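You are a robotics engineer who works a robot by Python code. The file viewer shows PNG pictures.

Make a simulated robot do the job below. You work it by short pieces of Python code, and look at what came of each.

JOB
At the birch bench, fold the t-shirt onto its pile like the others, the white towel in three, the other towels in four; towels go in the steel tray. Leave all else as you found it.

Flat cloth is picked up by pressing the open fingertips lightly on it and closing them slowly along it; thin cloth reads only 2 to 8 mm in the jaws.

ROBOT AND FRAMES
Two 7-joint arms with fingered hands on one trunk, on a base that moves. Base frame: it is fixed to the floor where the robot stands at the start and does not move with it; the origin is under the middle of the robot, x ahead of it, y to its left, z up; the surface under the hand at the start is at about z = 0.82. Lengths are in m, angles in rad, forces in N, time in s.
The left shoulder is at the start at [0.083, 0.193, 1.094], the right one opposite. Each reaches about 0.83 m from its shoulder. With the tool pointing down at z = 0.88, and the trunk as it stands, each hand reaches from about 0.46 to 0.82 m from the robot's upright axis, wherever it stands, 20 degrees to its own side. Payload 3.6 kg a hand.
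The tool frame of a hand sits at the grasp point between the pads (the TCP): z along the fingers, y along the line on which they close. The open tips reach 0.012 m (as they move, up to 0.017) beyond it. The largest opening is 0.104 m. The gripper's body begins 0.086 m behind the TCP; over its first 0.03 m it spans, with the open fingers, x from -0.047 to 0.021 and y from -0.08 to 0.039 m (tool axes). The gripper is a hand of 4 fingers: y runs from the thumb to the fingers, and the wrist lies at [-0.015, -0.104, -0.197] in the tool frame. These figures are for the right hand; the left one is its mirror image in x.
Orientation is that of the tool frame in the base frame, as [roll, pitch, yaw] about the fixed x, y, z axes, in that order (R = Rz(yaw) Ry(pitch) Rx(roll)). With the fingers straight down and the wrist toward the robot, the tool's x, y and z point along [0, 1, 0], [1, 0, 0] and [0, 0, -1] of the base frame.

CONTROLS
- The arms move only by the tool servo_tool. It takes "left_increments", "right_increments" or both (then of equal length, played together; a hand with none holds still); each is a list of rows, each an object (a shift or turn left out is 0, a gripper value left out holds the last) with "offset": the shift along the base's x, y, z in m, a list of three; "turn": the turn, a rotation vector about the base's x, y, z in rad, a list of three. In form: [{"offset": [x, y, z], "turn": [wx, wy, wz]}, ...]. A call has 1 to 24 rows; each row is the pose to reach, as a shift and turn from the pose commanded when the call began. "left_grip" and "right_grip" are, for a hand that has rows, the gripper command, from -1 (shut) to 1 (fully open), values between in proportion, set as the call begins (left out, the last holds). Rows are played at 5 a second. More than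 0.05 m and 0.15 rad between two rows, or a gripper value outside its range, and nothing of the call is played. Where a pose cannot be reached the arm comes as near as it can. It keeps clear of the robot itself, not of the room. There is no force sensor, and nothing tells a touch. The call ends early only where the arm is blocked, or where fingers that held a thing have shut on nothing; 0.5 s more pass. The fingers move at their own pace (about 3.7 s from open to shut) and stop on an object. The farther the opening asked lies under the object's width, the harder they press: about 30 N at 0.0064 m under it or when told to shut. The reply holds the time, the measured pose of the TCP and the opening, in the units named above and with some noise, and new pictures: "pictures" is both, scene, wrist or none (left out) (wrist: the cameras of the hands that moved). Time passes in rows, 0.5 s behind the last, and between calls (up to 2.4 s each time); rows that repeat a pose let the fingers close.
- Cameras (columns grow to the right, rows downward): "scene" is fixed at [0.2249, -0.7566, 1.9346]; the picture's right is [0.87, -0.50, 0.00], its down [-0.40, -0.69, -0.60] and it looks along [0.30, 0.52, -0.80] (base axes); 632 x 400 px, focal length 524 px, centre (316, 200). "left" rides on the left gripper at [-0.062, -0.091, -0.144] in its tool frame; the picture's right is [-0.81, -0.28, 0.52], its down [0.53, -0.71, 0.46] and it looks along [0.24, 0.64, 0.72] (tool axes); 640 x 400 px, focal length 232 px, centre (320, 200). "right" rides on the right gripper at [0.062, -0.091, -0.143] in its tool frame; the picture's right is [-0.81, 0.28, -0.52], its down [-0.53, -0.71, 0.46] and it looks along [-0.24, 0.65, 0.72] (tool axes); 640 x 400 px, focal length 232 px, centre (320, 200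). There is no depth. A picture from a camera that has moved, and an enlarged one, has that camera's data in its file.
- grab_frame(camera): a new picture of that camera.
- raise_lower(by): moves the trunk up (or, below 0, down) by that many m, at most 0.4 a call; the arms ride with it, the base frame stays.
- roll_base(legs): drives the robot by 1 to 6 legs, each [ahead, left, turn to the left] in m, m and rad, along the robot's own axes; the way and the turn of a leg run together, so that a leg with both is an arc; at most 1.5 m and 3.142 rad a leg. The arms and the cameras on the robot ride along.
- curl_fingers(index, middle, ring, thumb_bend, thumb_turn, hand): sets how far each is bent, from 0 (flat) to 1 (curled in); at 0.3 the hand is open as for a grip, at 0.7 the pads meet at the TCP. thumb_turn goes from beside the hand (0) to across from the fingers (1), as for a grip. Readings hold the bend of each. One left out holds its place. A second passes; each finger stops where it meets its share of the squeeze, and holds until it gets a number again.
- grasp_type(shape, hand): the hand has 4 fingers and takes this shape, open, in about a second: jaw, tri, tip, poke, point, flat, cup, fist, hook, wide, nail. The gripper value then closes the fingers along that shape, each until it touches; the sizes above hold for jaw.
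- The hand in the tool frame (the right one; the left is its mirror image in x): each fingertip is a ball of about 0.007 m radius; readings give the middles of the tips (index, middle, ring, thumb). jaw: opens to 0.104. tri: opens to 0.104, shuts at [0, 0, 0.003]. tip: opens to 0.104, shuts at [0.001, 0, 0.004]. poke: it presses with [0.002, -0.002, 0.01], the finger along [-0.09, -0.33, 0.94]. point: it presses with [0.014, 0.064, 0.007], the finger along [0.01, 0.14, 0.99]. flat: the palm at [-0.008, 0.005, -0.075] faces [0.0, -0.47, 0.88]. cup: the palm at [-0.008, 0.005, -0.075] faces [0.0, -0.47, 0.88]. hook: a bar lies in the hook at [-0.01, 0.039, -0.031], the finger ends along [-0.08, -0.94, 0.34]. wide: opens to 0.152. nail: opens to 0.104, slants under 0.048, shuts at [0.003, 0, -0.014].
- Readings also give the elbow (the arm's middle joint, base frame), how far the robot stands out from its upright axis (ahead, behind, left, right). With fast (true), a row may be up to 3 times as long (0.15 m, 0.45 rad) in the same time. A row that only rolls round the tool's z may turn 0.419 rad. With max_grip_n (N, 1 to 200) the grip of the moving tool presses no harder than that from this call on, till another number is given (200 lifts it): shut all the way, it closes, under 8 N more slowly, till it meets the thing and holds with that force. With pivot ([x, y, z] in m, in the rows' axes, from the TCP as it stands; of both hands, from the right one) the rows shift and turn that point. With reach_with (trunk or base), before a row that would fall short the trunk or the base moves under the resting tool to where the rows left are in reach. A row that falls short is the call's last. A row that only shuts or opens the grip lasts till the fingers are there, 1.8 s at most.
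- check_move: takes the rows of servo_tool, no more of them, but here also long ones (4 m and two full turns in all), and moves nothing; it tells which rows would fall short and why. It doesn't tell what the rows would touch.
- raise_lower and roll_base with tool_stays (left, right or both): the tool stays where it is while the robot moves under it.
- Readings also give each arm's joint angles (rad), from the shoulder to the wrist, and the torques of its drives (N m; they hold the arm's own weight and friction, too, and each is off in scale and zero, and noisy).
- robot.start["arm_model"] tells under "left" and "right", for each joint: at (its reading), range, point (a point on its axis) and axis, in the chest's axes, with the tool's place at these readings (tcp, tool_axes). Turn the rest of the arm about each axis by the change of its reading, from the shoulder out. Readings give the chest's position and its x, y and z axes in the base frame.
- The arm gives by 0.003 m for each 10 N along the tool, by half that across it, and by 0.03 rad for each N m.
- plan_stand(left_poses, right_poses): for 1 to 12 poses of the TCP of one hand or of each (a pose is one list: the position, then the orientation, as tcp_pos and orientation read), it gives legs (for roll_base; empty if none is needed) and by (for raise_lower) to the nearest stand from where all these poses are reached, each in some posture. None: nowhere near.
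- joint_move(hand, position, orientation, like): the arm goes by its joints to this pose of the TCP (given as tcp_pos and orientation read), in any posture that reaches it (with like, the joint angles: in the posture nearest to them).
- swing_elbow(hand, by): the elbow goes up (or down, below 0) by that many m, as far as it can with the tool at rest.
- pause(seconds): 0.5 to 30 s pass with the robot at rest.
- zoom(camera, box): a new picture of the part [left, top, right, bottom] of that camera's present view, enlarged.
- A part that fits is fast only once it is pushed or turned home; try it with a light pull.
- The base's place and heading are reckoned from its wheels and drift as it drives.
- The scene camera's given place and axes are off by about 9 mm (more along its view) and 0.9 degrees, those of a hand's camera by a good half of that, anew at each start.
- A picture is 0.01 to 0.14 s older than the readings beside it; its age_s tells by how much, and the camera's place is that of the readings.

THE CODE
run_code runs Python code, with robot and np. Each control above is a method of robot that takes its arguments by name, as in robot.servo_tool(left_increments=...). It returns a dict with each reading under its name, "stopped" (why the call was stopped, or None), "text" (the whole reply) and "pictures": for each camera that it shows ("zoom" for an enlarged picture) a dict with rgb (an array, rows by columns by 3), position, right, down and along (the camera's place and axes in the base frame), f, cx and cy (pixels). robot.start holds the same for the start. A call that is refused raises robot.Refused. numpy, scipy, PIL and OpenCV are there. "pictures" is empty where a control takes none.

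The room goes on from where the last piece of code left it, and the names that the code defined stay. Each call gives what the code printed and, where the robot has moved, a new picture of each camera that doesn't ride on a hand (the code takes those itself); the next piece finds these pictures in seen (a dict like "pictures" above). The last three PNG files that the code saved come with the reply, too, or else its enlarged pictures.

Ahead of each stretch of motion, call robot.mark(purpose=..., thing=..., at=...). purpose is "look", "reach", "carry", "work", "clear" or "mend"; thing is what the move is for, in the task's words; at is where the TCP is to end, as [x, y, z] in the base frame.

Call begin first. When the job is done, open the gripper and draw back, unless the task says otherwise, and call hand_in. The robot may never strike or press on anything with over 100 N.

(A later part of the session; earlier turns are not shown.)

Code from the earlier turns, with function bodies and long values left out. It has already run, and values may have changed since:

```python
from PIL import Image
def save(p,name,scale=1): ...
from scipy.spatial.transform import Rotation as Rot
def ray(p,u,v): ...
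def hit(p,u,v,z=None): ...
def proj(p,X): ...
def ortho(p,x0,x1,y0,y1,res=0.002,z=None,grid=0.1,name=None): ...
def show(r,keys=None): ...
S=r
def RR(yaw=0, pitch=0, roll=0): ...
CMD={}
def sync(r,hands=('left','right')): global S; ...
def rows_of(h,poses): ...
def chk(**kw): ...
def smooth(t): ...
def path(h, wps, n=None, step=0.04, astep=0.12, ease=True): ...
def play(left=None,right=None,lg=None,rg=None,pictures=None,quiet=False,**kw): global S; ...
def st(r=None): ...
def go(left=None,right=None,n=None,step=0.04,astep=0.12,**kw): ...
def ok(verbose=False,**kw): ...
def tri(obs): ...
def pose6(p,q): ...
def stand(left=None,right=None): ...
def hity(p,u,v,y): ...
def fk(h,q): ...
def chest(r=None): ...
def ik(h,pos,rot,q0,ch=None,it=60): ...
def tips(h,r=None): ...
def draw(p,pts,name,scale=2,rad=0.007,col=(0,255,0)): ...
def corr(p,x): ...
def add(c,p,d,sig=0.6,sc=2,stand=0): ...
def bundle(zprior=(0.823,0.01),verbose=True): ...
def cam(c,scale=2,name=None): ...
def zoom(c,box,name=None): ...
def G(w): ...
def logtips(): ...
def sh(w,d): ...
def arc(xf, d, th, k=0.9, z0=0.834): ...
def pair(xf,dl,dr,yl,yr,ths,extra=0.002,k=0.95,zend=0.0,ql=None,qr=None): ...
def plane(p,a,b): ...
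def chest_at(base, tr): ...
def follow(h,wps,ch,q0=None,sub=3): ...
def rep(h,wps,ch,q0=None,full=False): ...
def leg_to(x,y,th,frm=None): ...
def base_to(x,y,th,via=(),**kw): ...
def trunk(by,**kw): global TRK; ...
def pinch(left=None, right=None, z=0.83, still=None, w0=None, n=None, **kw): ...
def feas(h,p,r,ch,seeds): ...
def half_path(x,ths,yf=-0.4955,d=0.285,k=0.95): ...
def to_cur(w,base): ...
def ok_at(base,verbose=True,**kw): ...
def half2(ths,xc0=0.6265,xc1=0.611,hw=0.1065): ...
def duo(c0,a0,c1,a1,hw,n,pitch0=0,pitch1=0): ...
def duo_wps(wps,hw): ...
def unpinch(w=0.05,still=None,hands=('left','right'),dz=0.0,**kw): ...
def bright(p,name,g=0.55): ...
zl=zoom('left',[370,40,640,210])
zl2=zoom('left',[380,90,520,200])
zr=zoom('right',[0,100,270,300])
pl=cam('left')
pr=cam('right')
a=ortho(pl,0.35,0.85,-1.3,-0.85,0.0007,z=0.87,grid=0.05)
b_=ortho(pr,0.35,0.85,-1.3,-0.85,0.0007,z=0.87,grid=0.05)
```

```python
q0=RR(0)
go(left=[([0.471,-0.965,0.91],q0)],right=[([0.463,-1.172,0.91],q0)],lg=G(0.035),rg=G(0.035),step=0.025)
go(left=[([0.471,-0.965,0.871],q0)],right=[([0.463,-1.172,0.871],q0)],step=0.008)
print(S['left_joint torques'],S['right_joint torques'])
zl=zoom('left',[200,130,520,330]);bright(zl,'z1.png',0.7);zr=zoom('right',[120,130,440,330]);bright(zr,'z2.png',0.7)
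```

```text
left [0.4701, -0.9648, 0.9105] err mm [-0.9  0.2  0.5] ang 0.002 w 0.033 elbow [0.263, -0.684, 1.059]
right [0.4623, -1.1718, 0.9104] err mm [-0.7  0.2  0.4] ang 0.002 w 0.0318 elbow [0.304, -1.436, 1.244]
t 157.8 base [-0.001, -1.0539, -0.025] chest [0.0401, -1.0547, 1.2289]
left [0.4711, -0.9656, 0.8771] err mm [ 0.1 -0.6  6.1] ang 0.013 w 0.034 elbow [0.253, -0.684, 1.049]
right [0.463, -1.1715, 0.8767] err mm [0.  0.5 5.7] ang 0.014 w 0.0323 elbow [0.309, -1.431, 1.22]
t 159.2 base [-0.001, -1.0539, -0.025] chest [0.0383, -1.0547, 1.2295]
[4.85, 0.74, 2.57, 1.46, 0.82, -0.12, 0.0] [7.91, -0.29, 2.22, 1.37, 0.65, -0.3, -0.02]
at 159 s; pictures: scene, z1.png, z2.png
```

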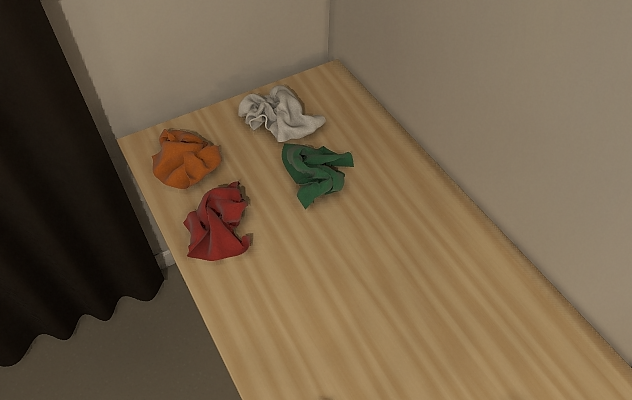

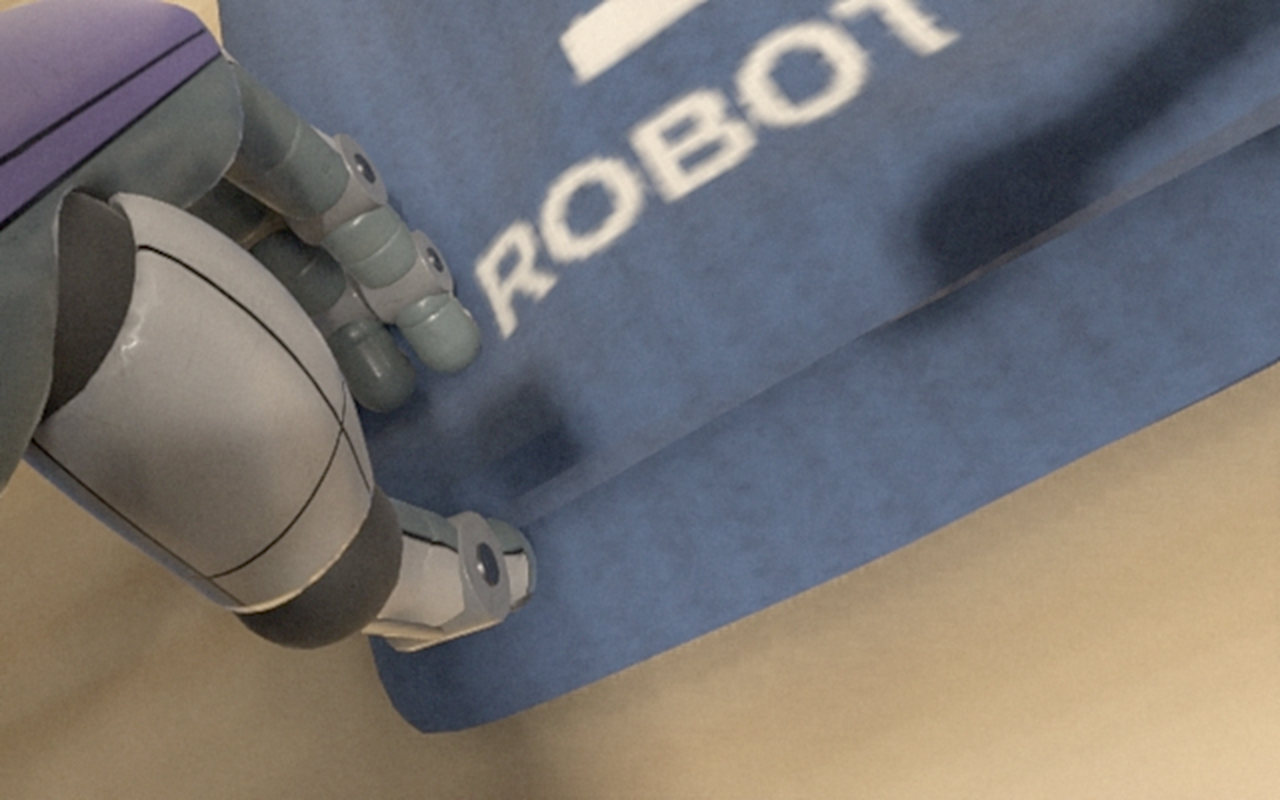

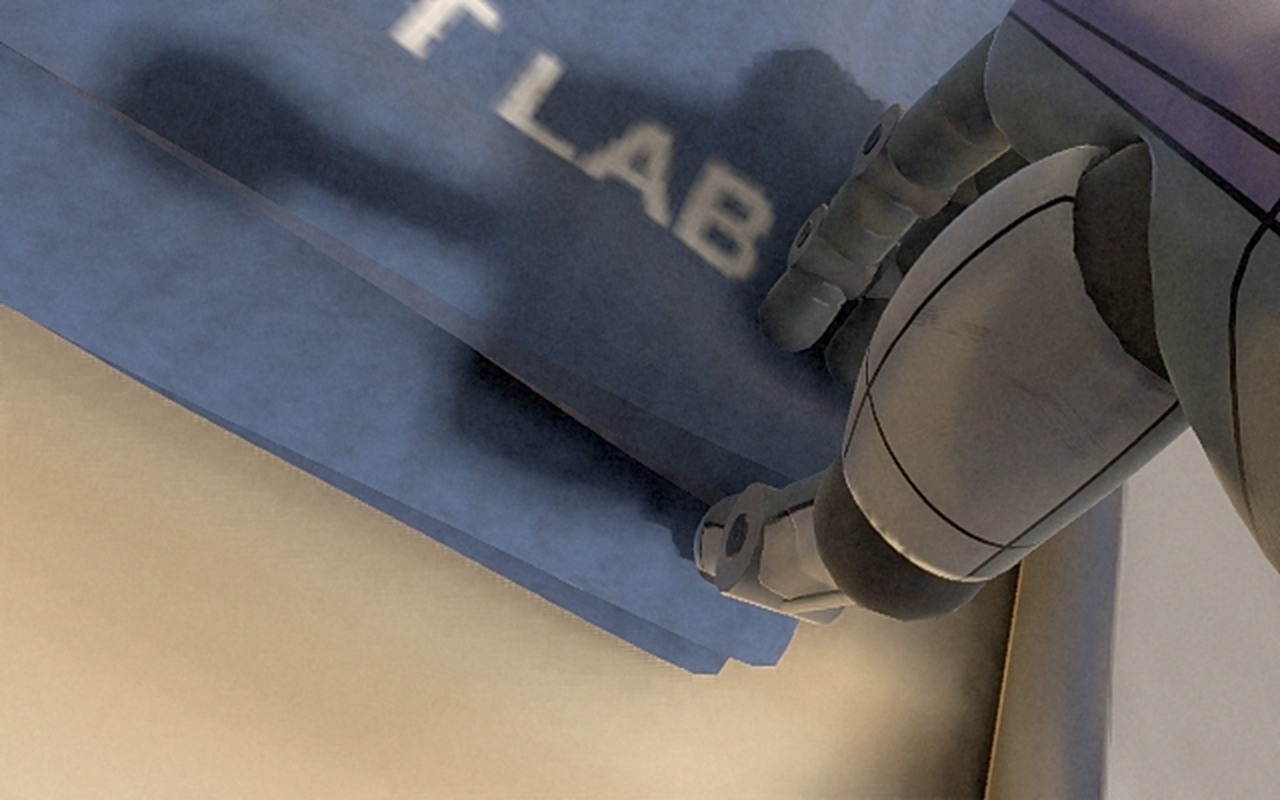

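```python
pinch(left=True,right=True,z=0.875,still=dict(left='fingers',right='fingers'),max_grip_n=15); logtips()
pL=CMD['left'][0];pR=CMD['right'][0]
go(left=[(pL+[-0.004,0,0.011],q0),(pL+[-0.04,0.004,0.011],q0)],right=[(pR+[-0.004,0,0.011],q0),(pR+[-0.032,0.004,0.011],q0)],step=0.007)
pl=cam('left');pr=cam('right')
```

```text
left [0.4864, -0.966, 0.8781] err mm [-1.6 -1.   3.1] ang 0.004 w 0.0 elbow [0.26, -0.689, 1.051]
right [0.4784, -1.1706, 0.8789] err mm [-0.8  1.4  3.9] ang 0.003 w 0.0 elbow [0.312, -1.427, 1.223]
t 161.7 base [-0.001, -1.0539, -0.025] chest [0.0389, -1.0548, 1.2291]
('left', 'jaw', 0.0, [[-0.0034, -0.0007, 0.0027], [0.011, -0.0007, 0.0021], [0.0272, 0.0001, -0.0001], [0.0021, -0.0151, 0.0035]])
('right', 'jaw', 0.0, [[0.0036, 0.0018, 0.004], [-0.0116, 0.0032, 0.0043], [-0.0276, -0.0006, 0.0004], [-0.0007, -0.0147, 0.0037]])
left [0.4479, -0.961, 0.8869] err mm [-0.1  0.   0.9] ang 0.003 w 0.0 elbow [0.247, -0.674, 1.053]
right [0.4467, -1.1685, 0.8863] err mm [-0.5 -0.5  0.3] ang 0.002 w 0.0 elbow [0.306, -1.434, 1.224]
t 163.7 base [-0.001, -1.0539, -0.025] chest [0.0397, -1.0548, 1.23]
at 164 s; pictures: scene, left.png, right.png
```

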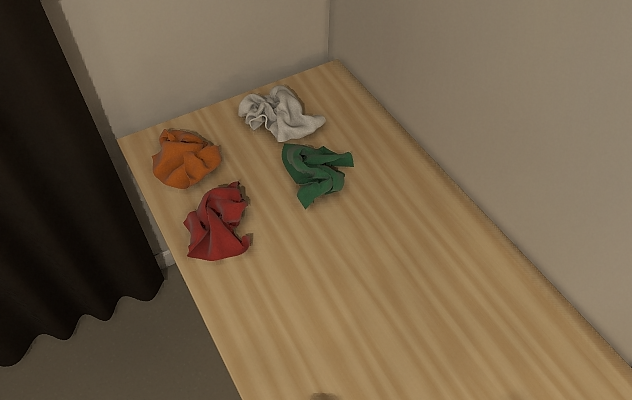

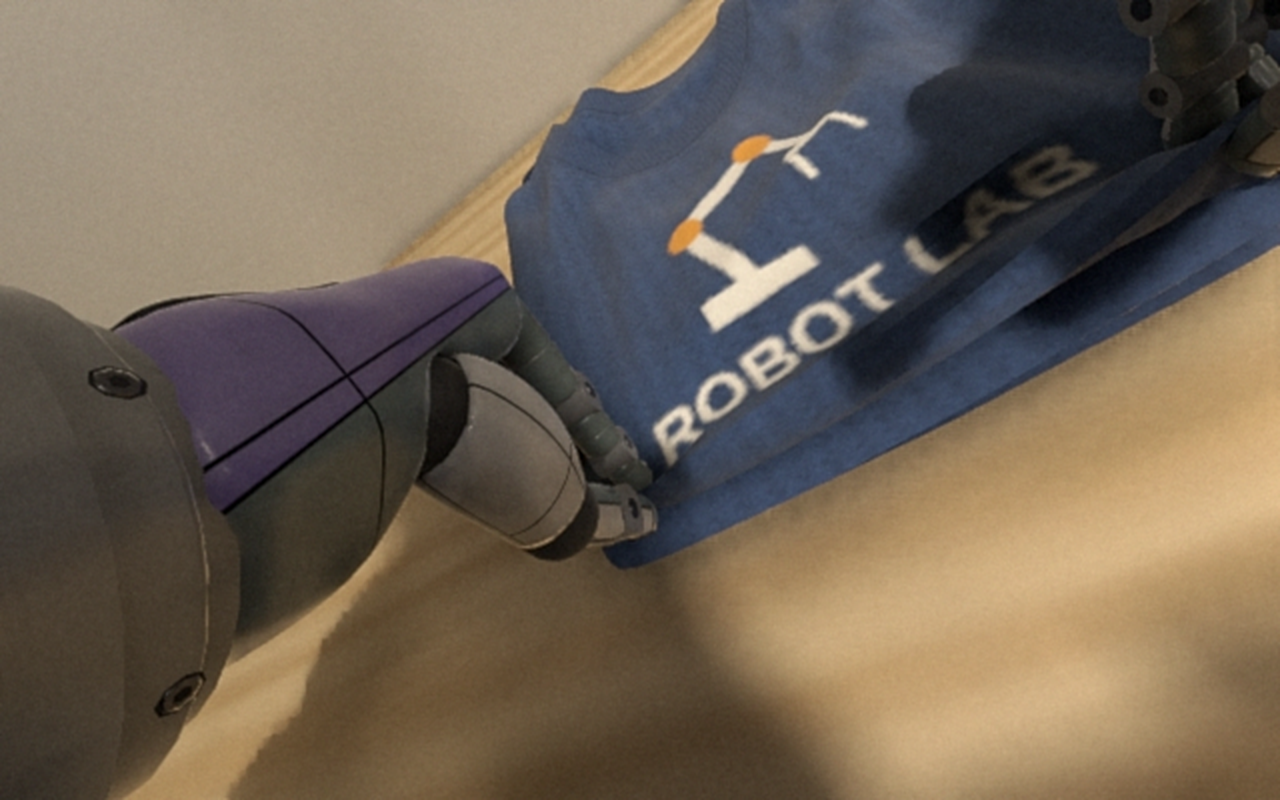

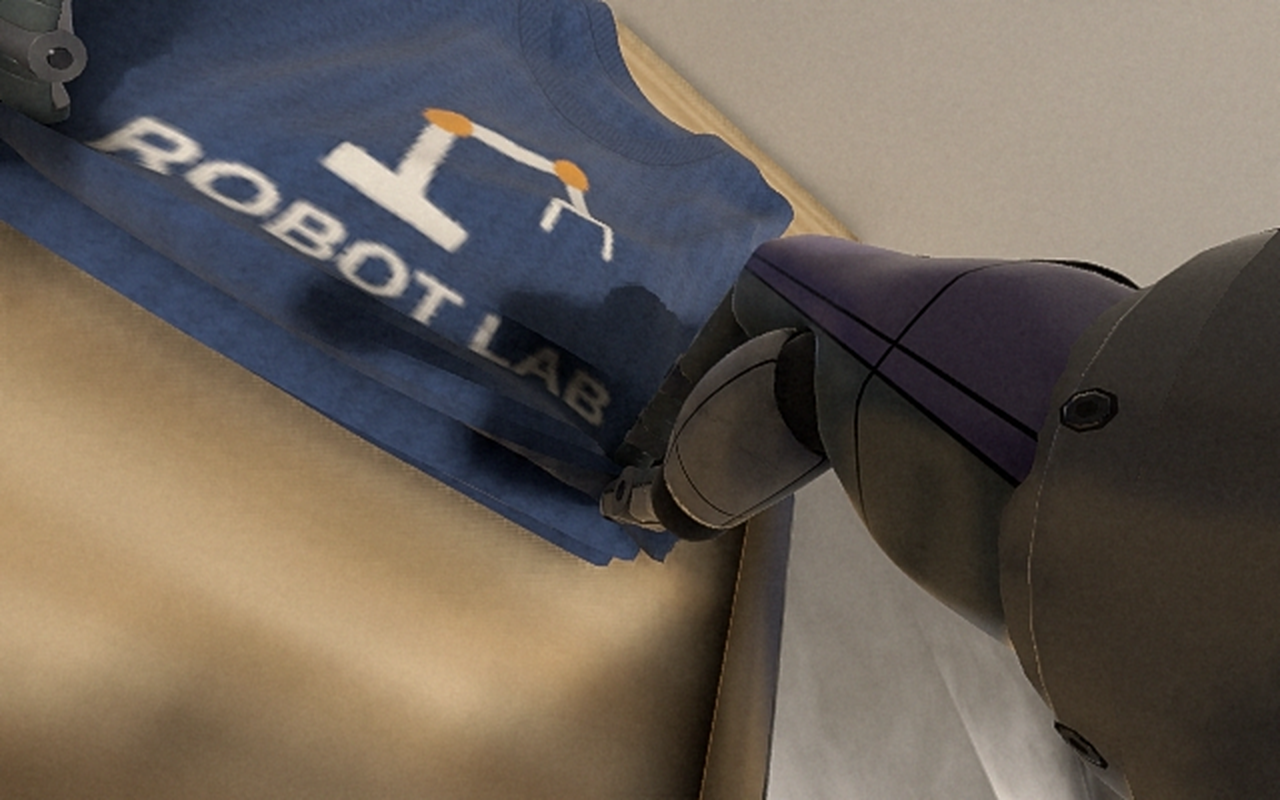

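```python
for nm,a,b_ in [('dot1',(685,237),(449,122)),('dot2',(750,149),(570,176)),('base l',(713,334),(320,162)),('base r',(820,260),(453,252)),('neck',(588,89),(603,2))]:
    print(nm,tri([(pl,a[0]/2,a[1]/2),(pr,b_[0]/2,b_[1]/2)]))
o,d=ray(pr,793/2,213/2); print([np.round(o+d*(x-o[0])/d[0],3) for x in(0.69,0.70,0.71,0.72)])
o,d=ray(pr,712/2,134/2); print([np.round(o+d*(x-o[0])/d[0],3) for x in(0.70,0.71,0.72,0.73)])
o,d=ray(pl,505/2,205/2); print([np.round(o+d*(x-o[0])/d[0],3) for x in(0.69,0.70,0.71,0.72)])
```

```text
dot1 (array([ 0.5445, -1.0316,  0.8913]), [array([-0.2, -0.3]), array([-0.2,  0.4])])
dot2 (array([ 0.5741, -1.0814,  0.8887]), [array([0.1, 0.2]), array([ 0.1, -0.2])])
base l (array([ 0.485 , -1.0188,  0.888 ]), [array([-0.4, -0.6]), array([-0.5,  0.7])])
base r (array([ 0.4884, -1.0684,  0.8851]), [array([-0.1, -0.2]), array([-0.2,  0.2])])
neck (array([ 0.7025, -1.0342,  0.9165]), [array([0., 0.]), array([ 0., -0.])])
[array([ 0.69 , -1.21 ,  0.902]), array([ 0.7  , -1.213,  0.898]), array([ 0.71 , -1.216,  0.894]), array([ 0.72 , -1.219,  0.891])]
[array([ 0.7  , -1.133,  0.902]), array([ 0.71 , -1.133,  0.898]), array([ 0.72 , -1.134,  0.895]), array([ 0.73 , -1.135,  0.891])]
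[array([ 0.69 , -0.943,  0.9  ]), array([ 0.7  , -0.941,  0.896]), array([ 0.71 , -0.938,  0.892]), array([ 0.72 , -0.936,  0.888])]
at 164 s; pictures: none, as the robot has not moved
```

```python
unpinch(0.04,dict(left='fingers',right='fingers'),dz=-0.003)
pL=CMD['left'][0];pR=CMD['right'][0]
robot.mark(purpose='mend',thing='t-shirt',at=[0.70,-0.96,0.90])
go(left=[(pL+[0,0,0.05],q0),([0.60,-0.88,0.97],RR(-55))],right=[(pR+[0,0,0.05],q0),([0.60,-1.25,0.97],RR(55))])
base_to(0.17,-1.06,-0.025)
pl=cam('left');pr=cam('right')
```

```text
left [0.4278, -0.9609, 0.8832] err mm [-0.2  0.1  0.2] ang 0.002 w 0.0398 elbow [0.239, -0.671, 1.048]
right [0.4267, -1.1679, 0.8836] err mm [-0.5  0.1  0.6] ang 0.002 w 0.0405 elbow [0.305, -1.435, 1.221]
t 165.8 base [-0.001, -1.0539, -0.025] chest [0.0398, -1.0548, 1.2299]
left [0.5595, -0.8986, 0.9621] err mm [-40.5 -18.6  -7.9] ang 0.220 w 0.0395 elbow [0.264, -0.643, 1.124]
right [0.5523, -1.2273, 0.9604] err mm [-47.7  22.7  -9.6] ang 0.266 w 0.0405 elbow [0.2689, -1.472, 1.263]
t 168.0 base [-0.001, -1.0539, -0.025] chest [0.04, -1.0548, 1.2287]
left [0.7305, -0.9028, 0.9618] err mm [0. 0. 0.] ang 0.000 w 0.0395 elbow [0.435, -0.648, 1.124]
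right [0.7231, -1.2317, 0.9604] err mm [0. 0. 0.] ang 0.000 w 0.0405 elbow [0.441, -1.477, 1.263]
t 170.0 base [0.1747, -1.0556, -0.016] chest [0.2113, -1.0595, 1.2287]
took 2.0
at 170 s; pictures: scene, left.png, right.png
```

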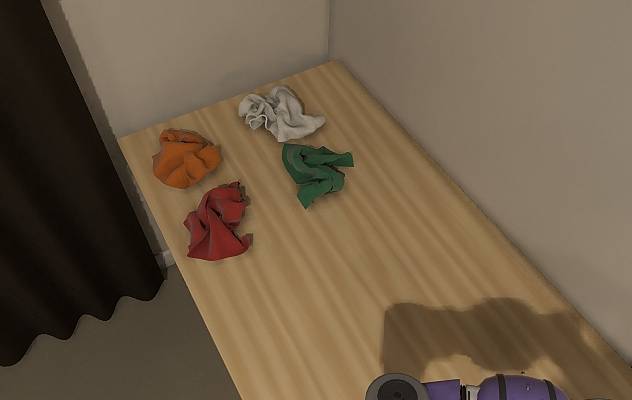

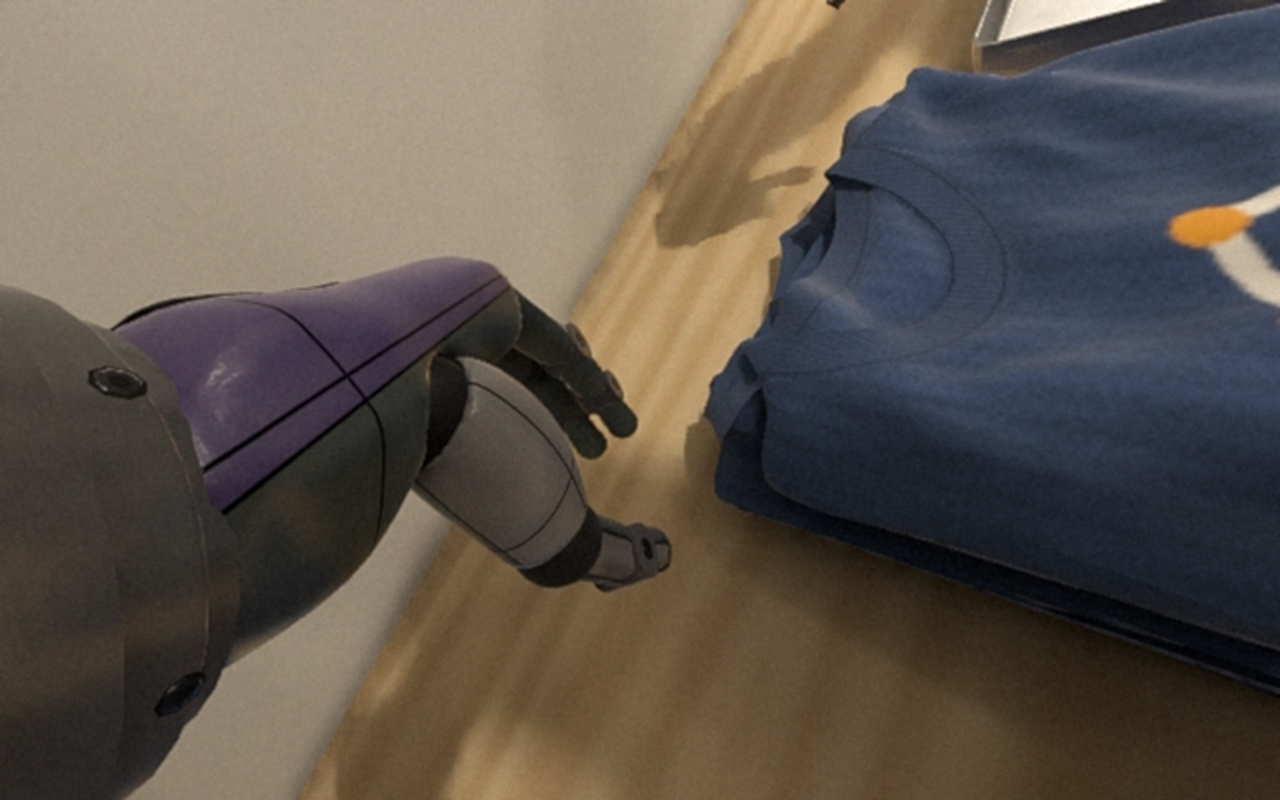

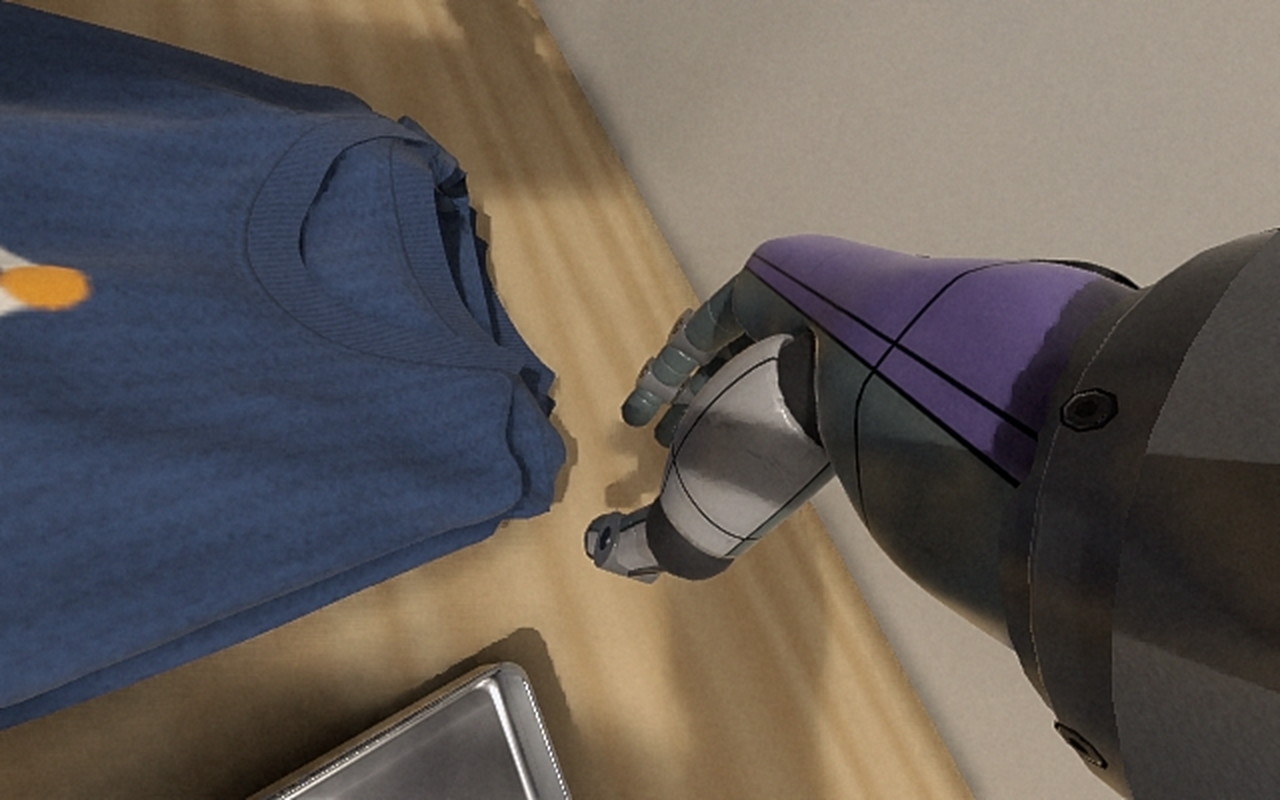

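```python
_play=play
def play(left=None,right=None,lg=None,rg=None,pictures=None,quiet=False,**kw):
    global S
    seqs={h:s for h,s in(('left',left),('right',right)) if s is not None}
    n=max(len(s) for s in seqs.values())
    for h in seqs: seqs[h]=list(seqs[h])+[seqs[h][-1]]*(n-len(seqs[h]))
    i=0
    while i<n:
        m=min(24,n-i)
        a={h+'_increments':rows_of(h,s[i:i+m]) for h,s in seqs.items()}
        if i==0:
            if lg is not None: a['left_grip']=lg
            if rg is not None: a['right_grip']=rg
        r=robot.servo_tool(**a,**kw)
        S=r
        for h,s in seqs.items(): CMD[h]=(np.array(s[i+m-1][0],float),s[i+m-1][1])
        far=[h for h in seqs if np.linalg.norm(np.array(r[h+'_tcp_pos'])-CMD[h][0])>0.013 or (Rot.from_euler('xyz',r[h+'_orientation'])*CMD[h][1].inv()).magnitude()>0.05]
        if r['stopped'] or far:
            print('STOPPED/SHORT',r['stopped'],far,[l for l in r['text'].split('\n') if 'short' in l or 'row' in l]); st(r); sync(r,tuple(seqs)); r['bad']=True; break
        i+=m
    if not quiet: st(r)
    return r
zl=zoom('left',[320,20,560,280]);bright(zl,'z1.png')
zr=zoom('right',[100,40,320,280]);bright(zr,'z2.png')
a=ortho(pl,0.5,0.85,-1.3,-0.85,0.0007,z=0.885,grid=0.05);b_=ortho(pr,0.5,0.85,-1.3,-0.85,0.0007,z=0.885,grid=0.05)
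Image.fromarray((255*(np.hstack([a,b_])/255.)**0.6).astype(np.uint8)).save('o1.png')
for nm,a,b_ in [('neckR',(826,174),(523,350)),('shR',(915,68),(518,500)),('seamR',(858,148),(510,374)),('neckL',(745,343),(440,150)),('collar bottom',(1006,265),(246,235))]:
    print(nm,tri([(pl,a[0]/2,a[1]/2),(pr,b_[0]/2,b_[1]/2)]))
```

```text
neckR (array([ 0.7418, -1.138 ,  0.8914]), [array([-0.9, -0.3]), array([-1. ,  0.4])])
shR (array([ 0.7066, -1.2155,  0.8956]), [array([0.9, 0.1]), array([ 1.2, -0.5])])
seamR (array([ 0.7261, -1.1527,  0.8951]), [array([-1.2, -0.3]), array([-1.4,  0.6])])
neckL (array([ 0.7414, -1.0023,  0.902 ]), [array([-0.4, -0.2]), array([-0.4,  0.1])])
collar bottom (array([ 0.6373, -1.0613,  0.8928]), [array([-1.8, -0.1]), array([-1.9,  0.1])])
at 170 s; pictures: z1.png, z2.png, o1.png
```

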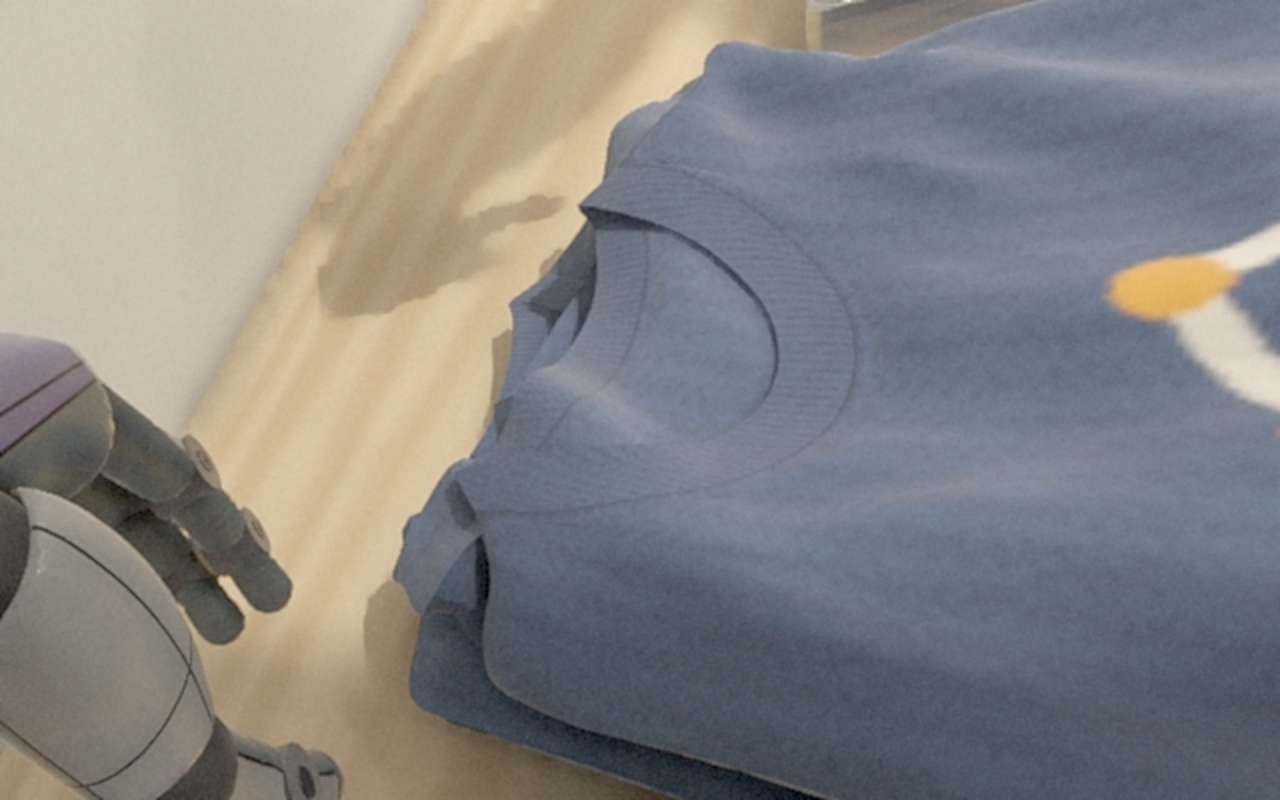

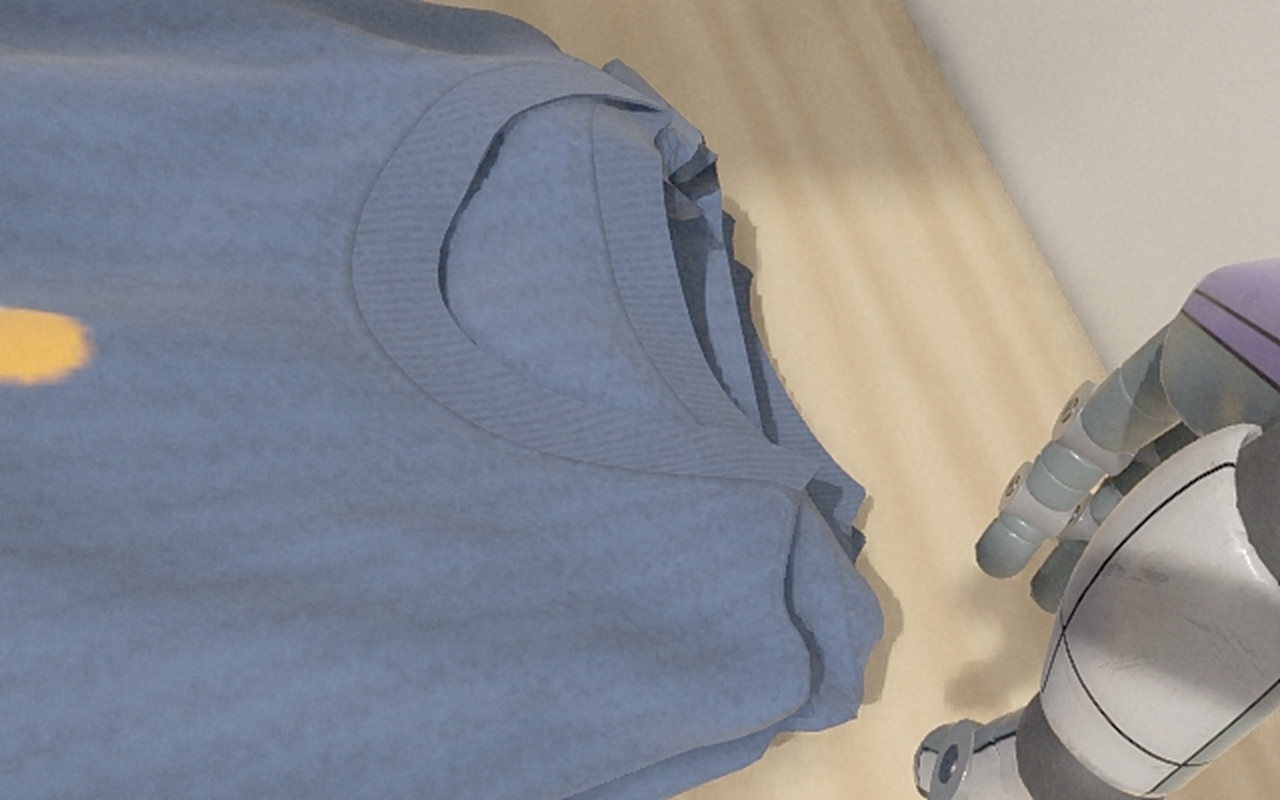

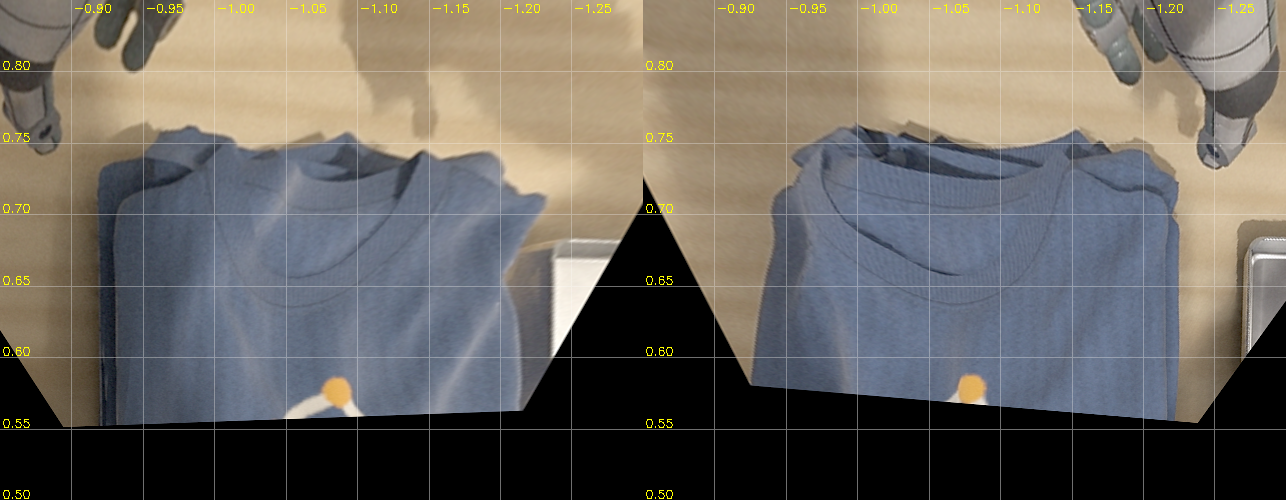

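```python
zw=zoom('scene',[225,78,335,148],'z1.png')
zg=zoom('scene',[262,138,376,214],'z2.png')
zrd=zoom('scene',[160,176,280,266],'z3.png')
print(zw['f'],zg['f'],zrd['f'])
```

```text
2994.8 2758.3 2329.3
at 170 s; pictures: z1.png, z2.png, z3.png
```

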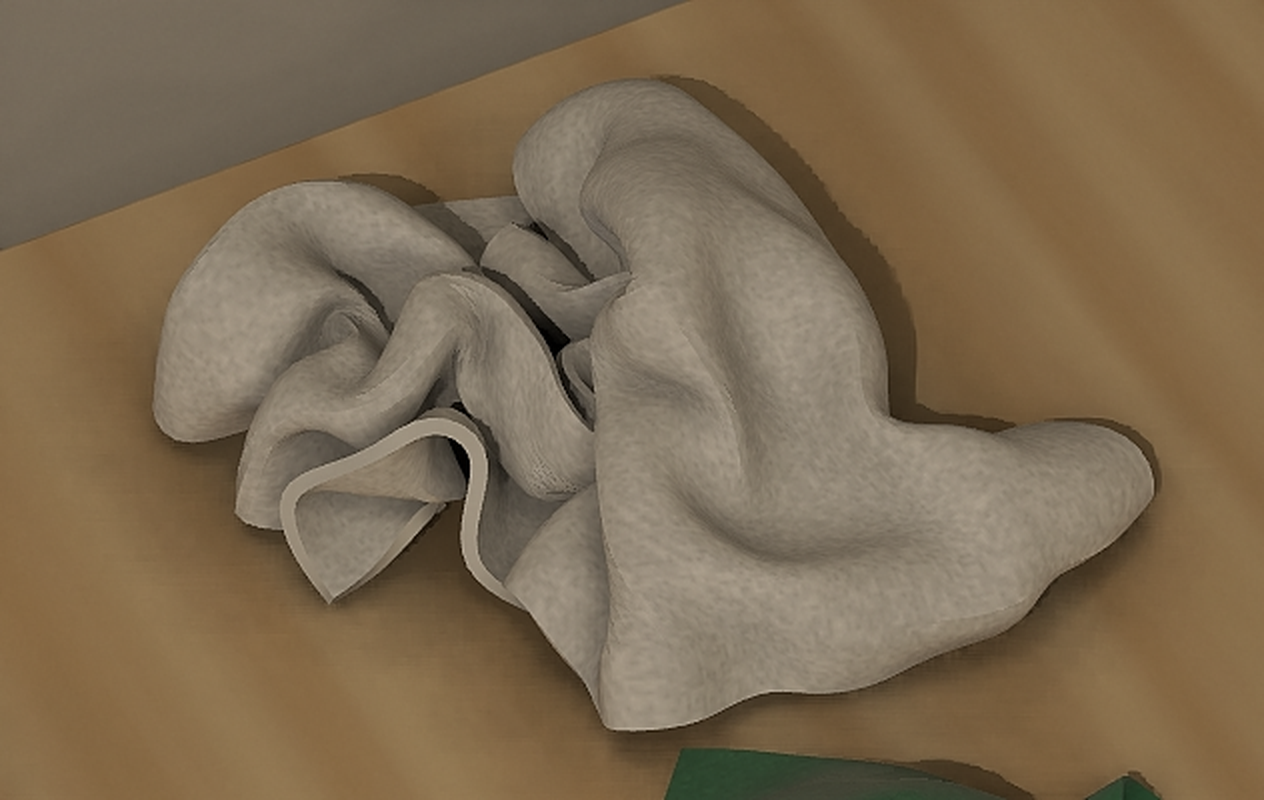

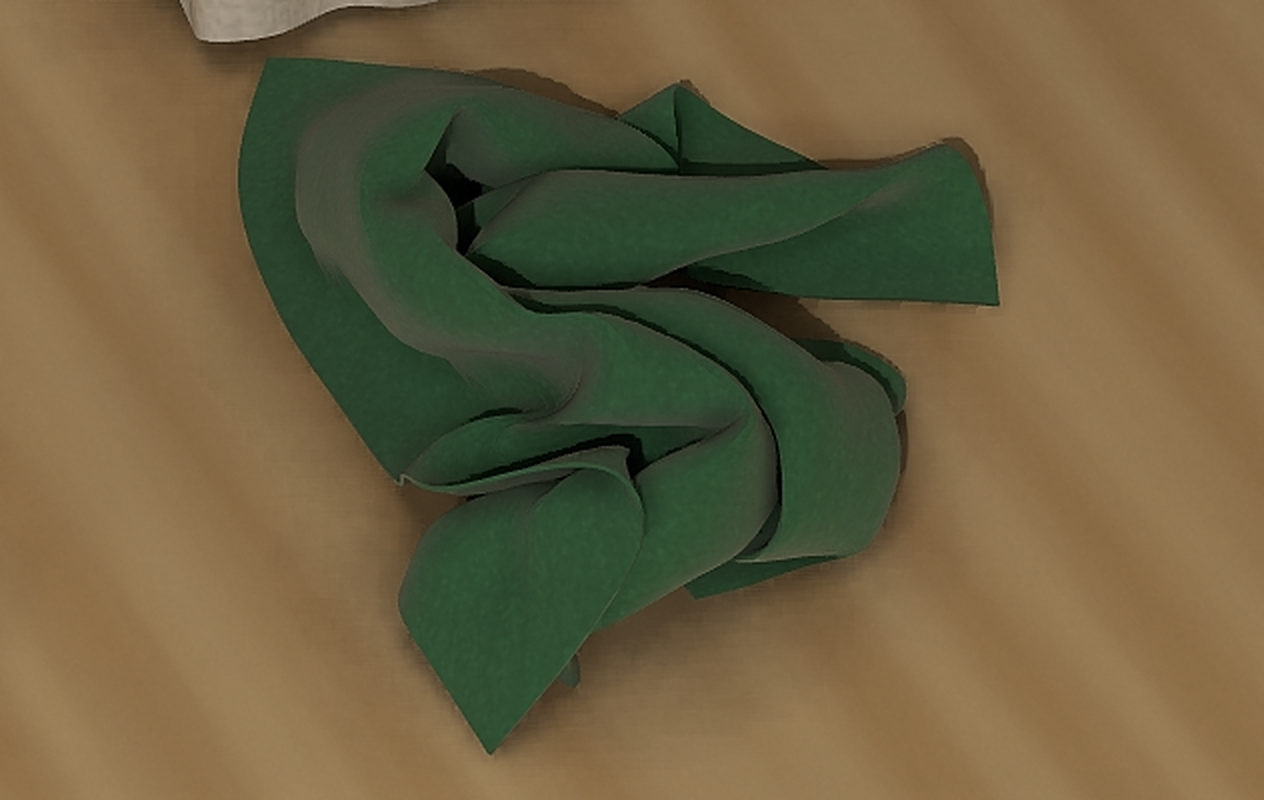

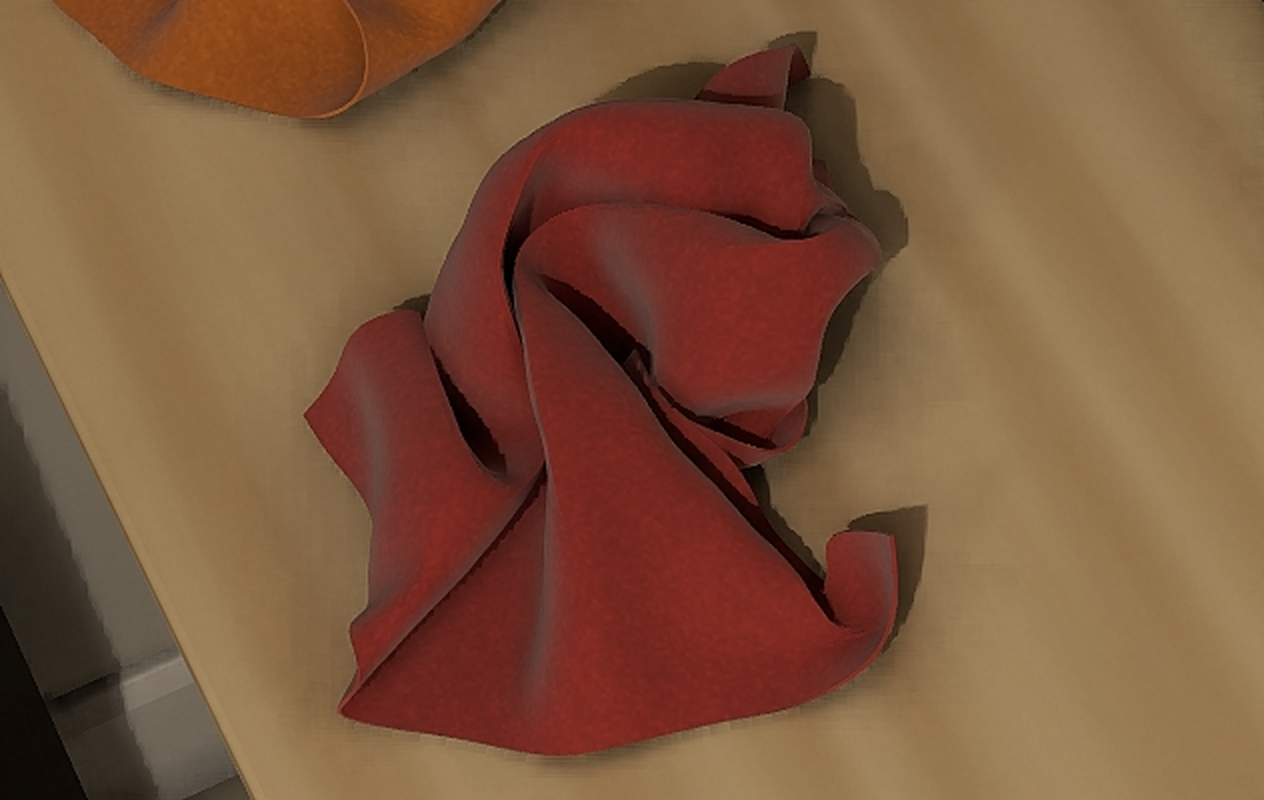

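```python
zo=zoom('scene',[135,122,245,194],'z1.png')
za=zoom('scene',[110,60,420,270],'z2.png')
ortho(za,0.25,1.05,-0.3,0.5,0.0008,grid=0.1,z=0.83,name='o1.png');
```

```text
at 170 s; pictures: z1.png, z2.png, o1.png
```

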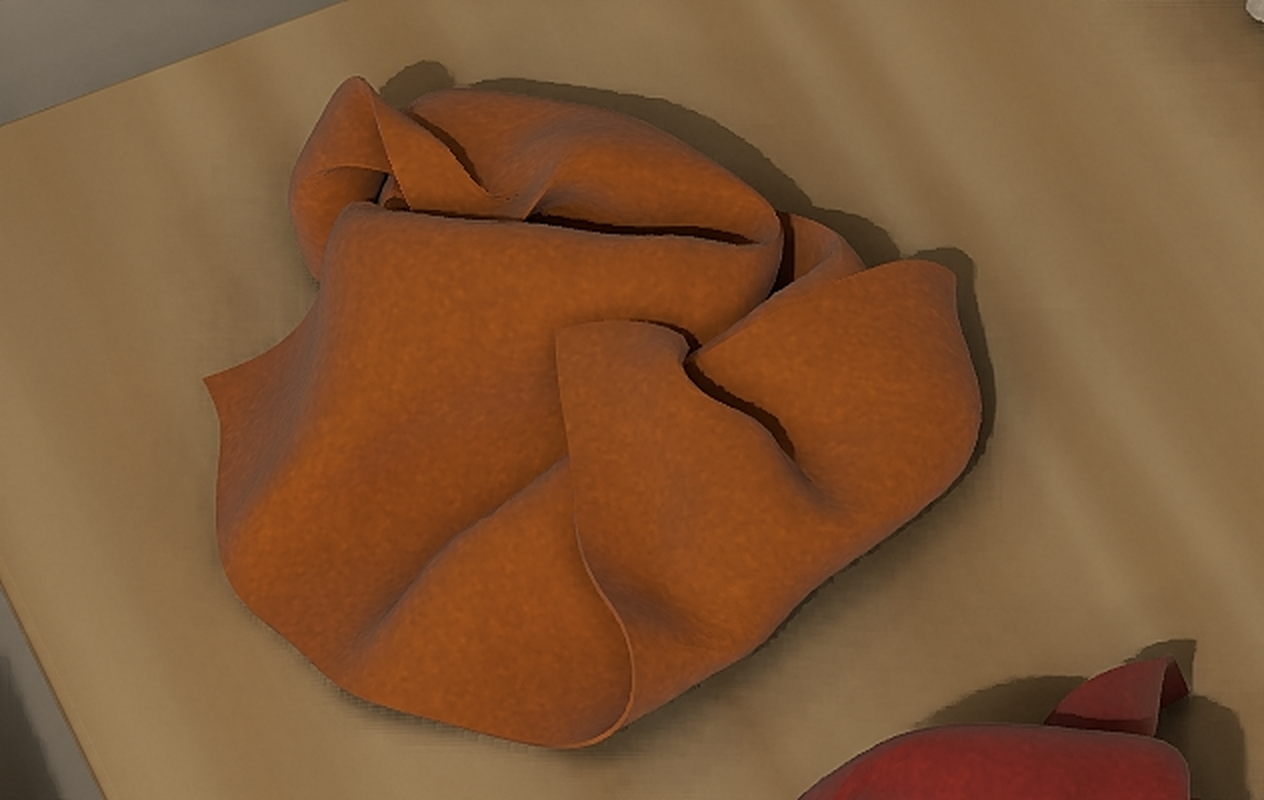

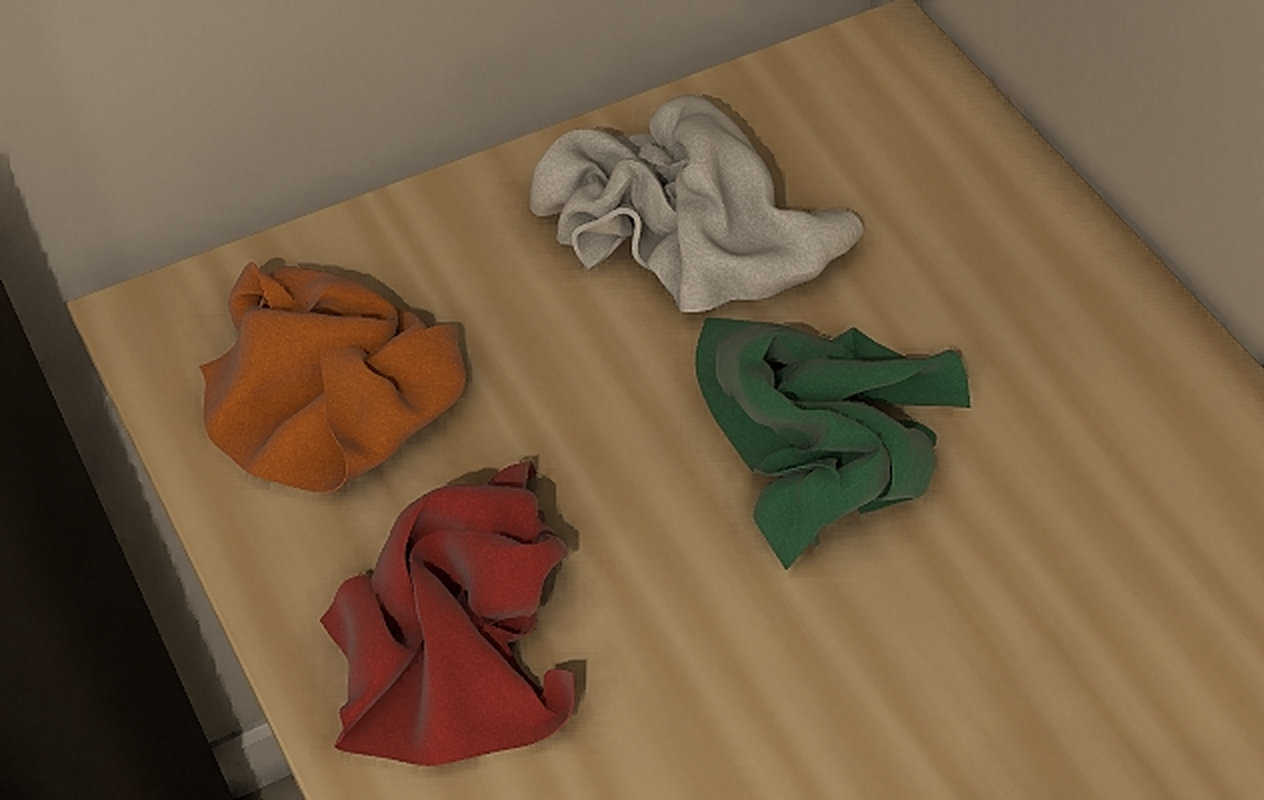

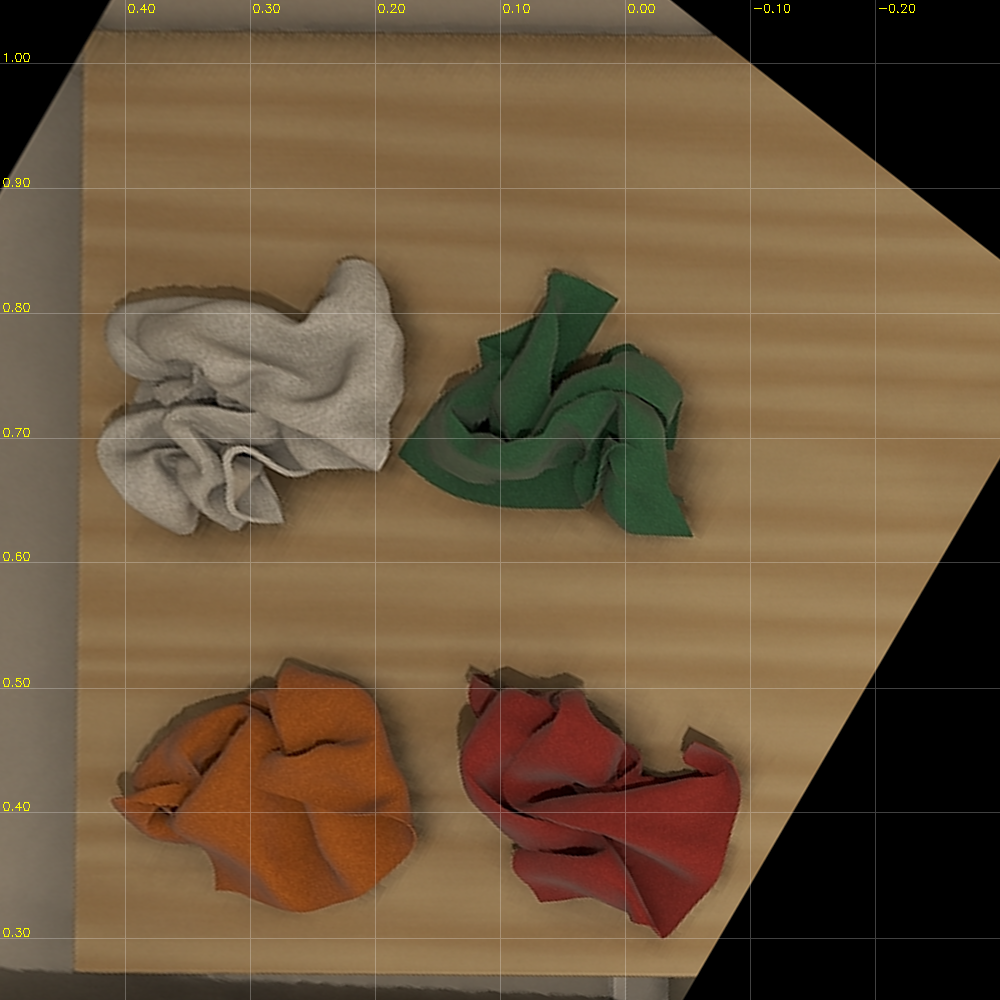

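```python
robot.mark(purpose='reach',thing='green towel',at=[0.69,0.165,0.835])
base_to(0.06,-0.10,0.10)
pl=cam('left');pr=cam('right')
```

```text
STOPPED stopped in leg 1: the robot was blocked (the scanner: something stands in an arm's way); the commanded pose is now the measured one
left [0.5959, 0.1064, 0.9616] err mm [0. 0. 0.] ang 0.000 w 0.0395 elbow [0.27, 0.322, 1.124]
right [0.6307, -0.2207, 0.9601] err mm [0. 0. 0.] ang 0.000 w 0.0405 elbow [0.382, -0.5, 1.263]
t 182.6 base [0.0664, -0.116, 0.11] chest [0.1012, -0.1154, 1.2287]
took 12.599999999999994
at 183 s; pictures: scene, left.png, right.png
```

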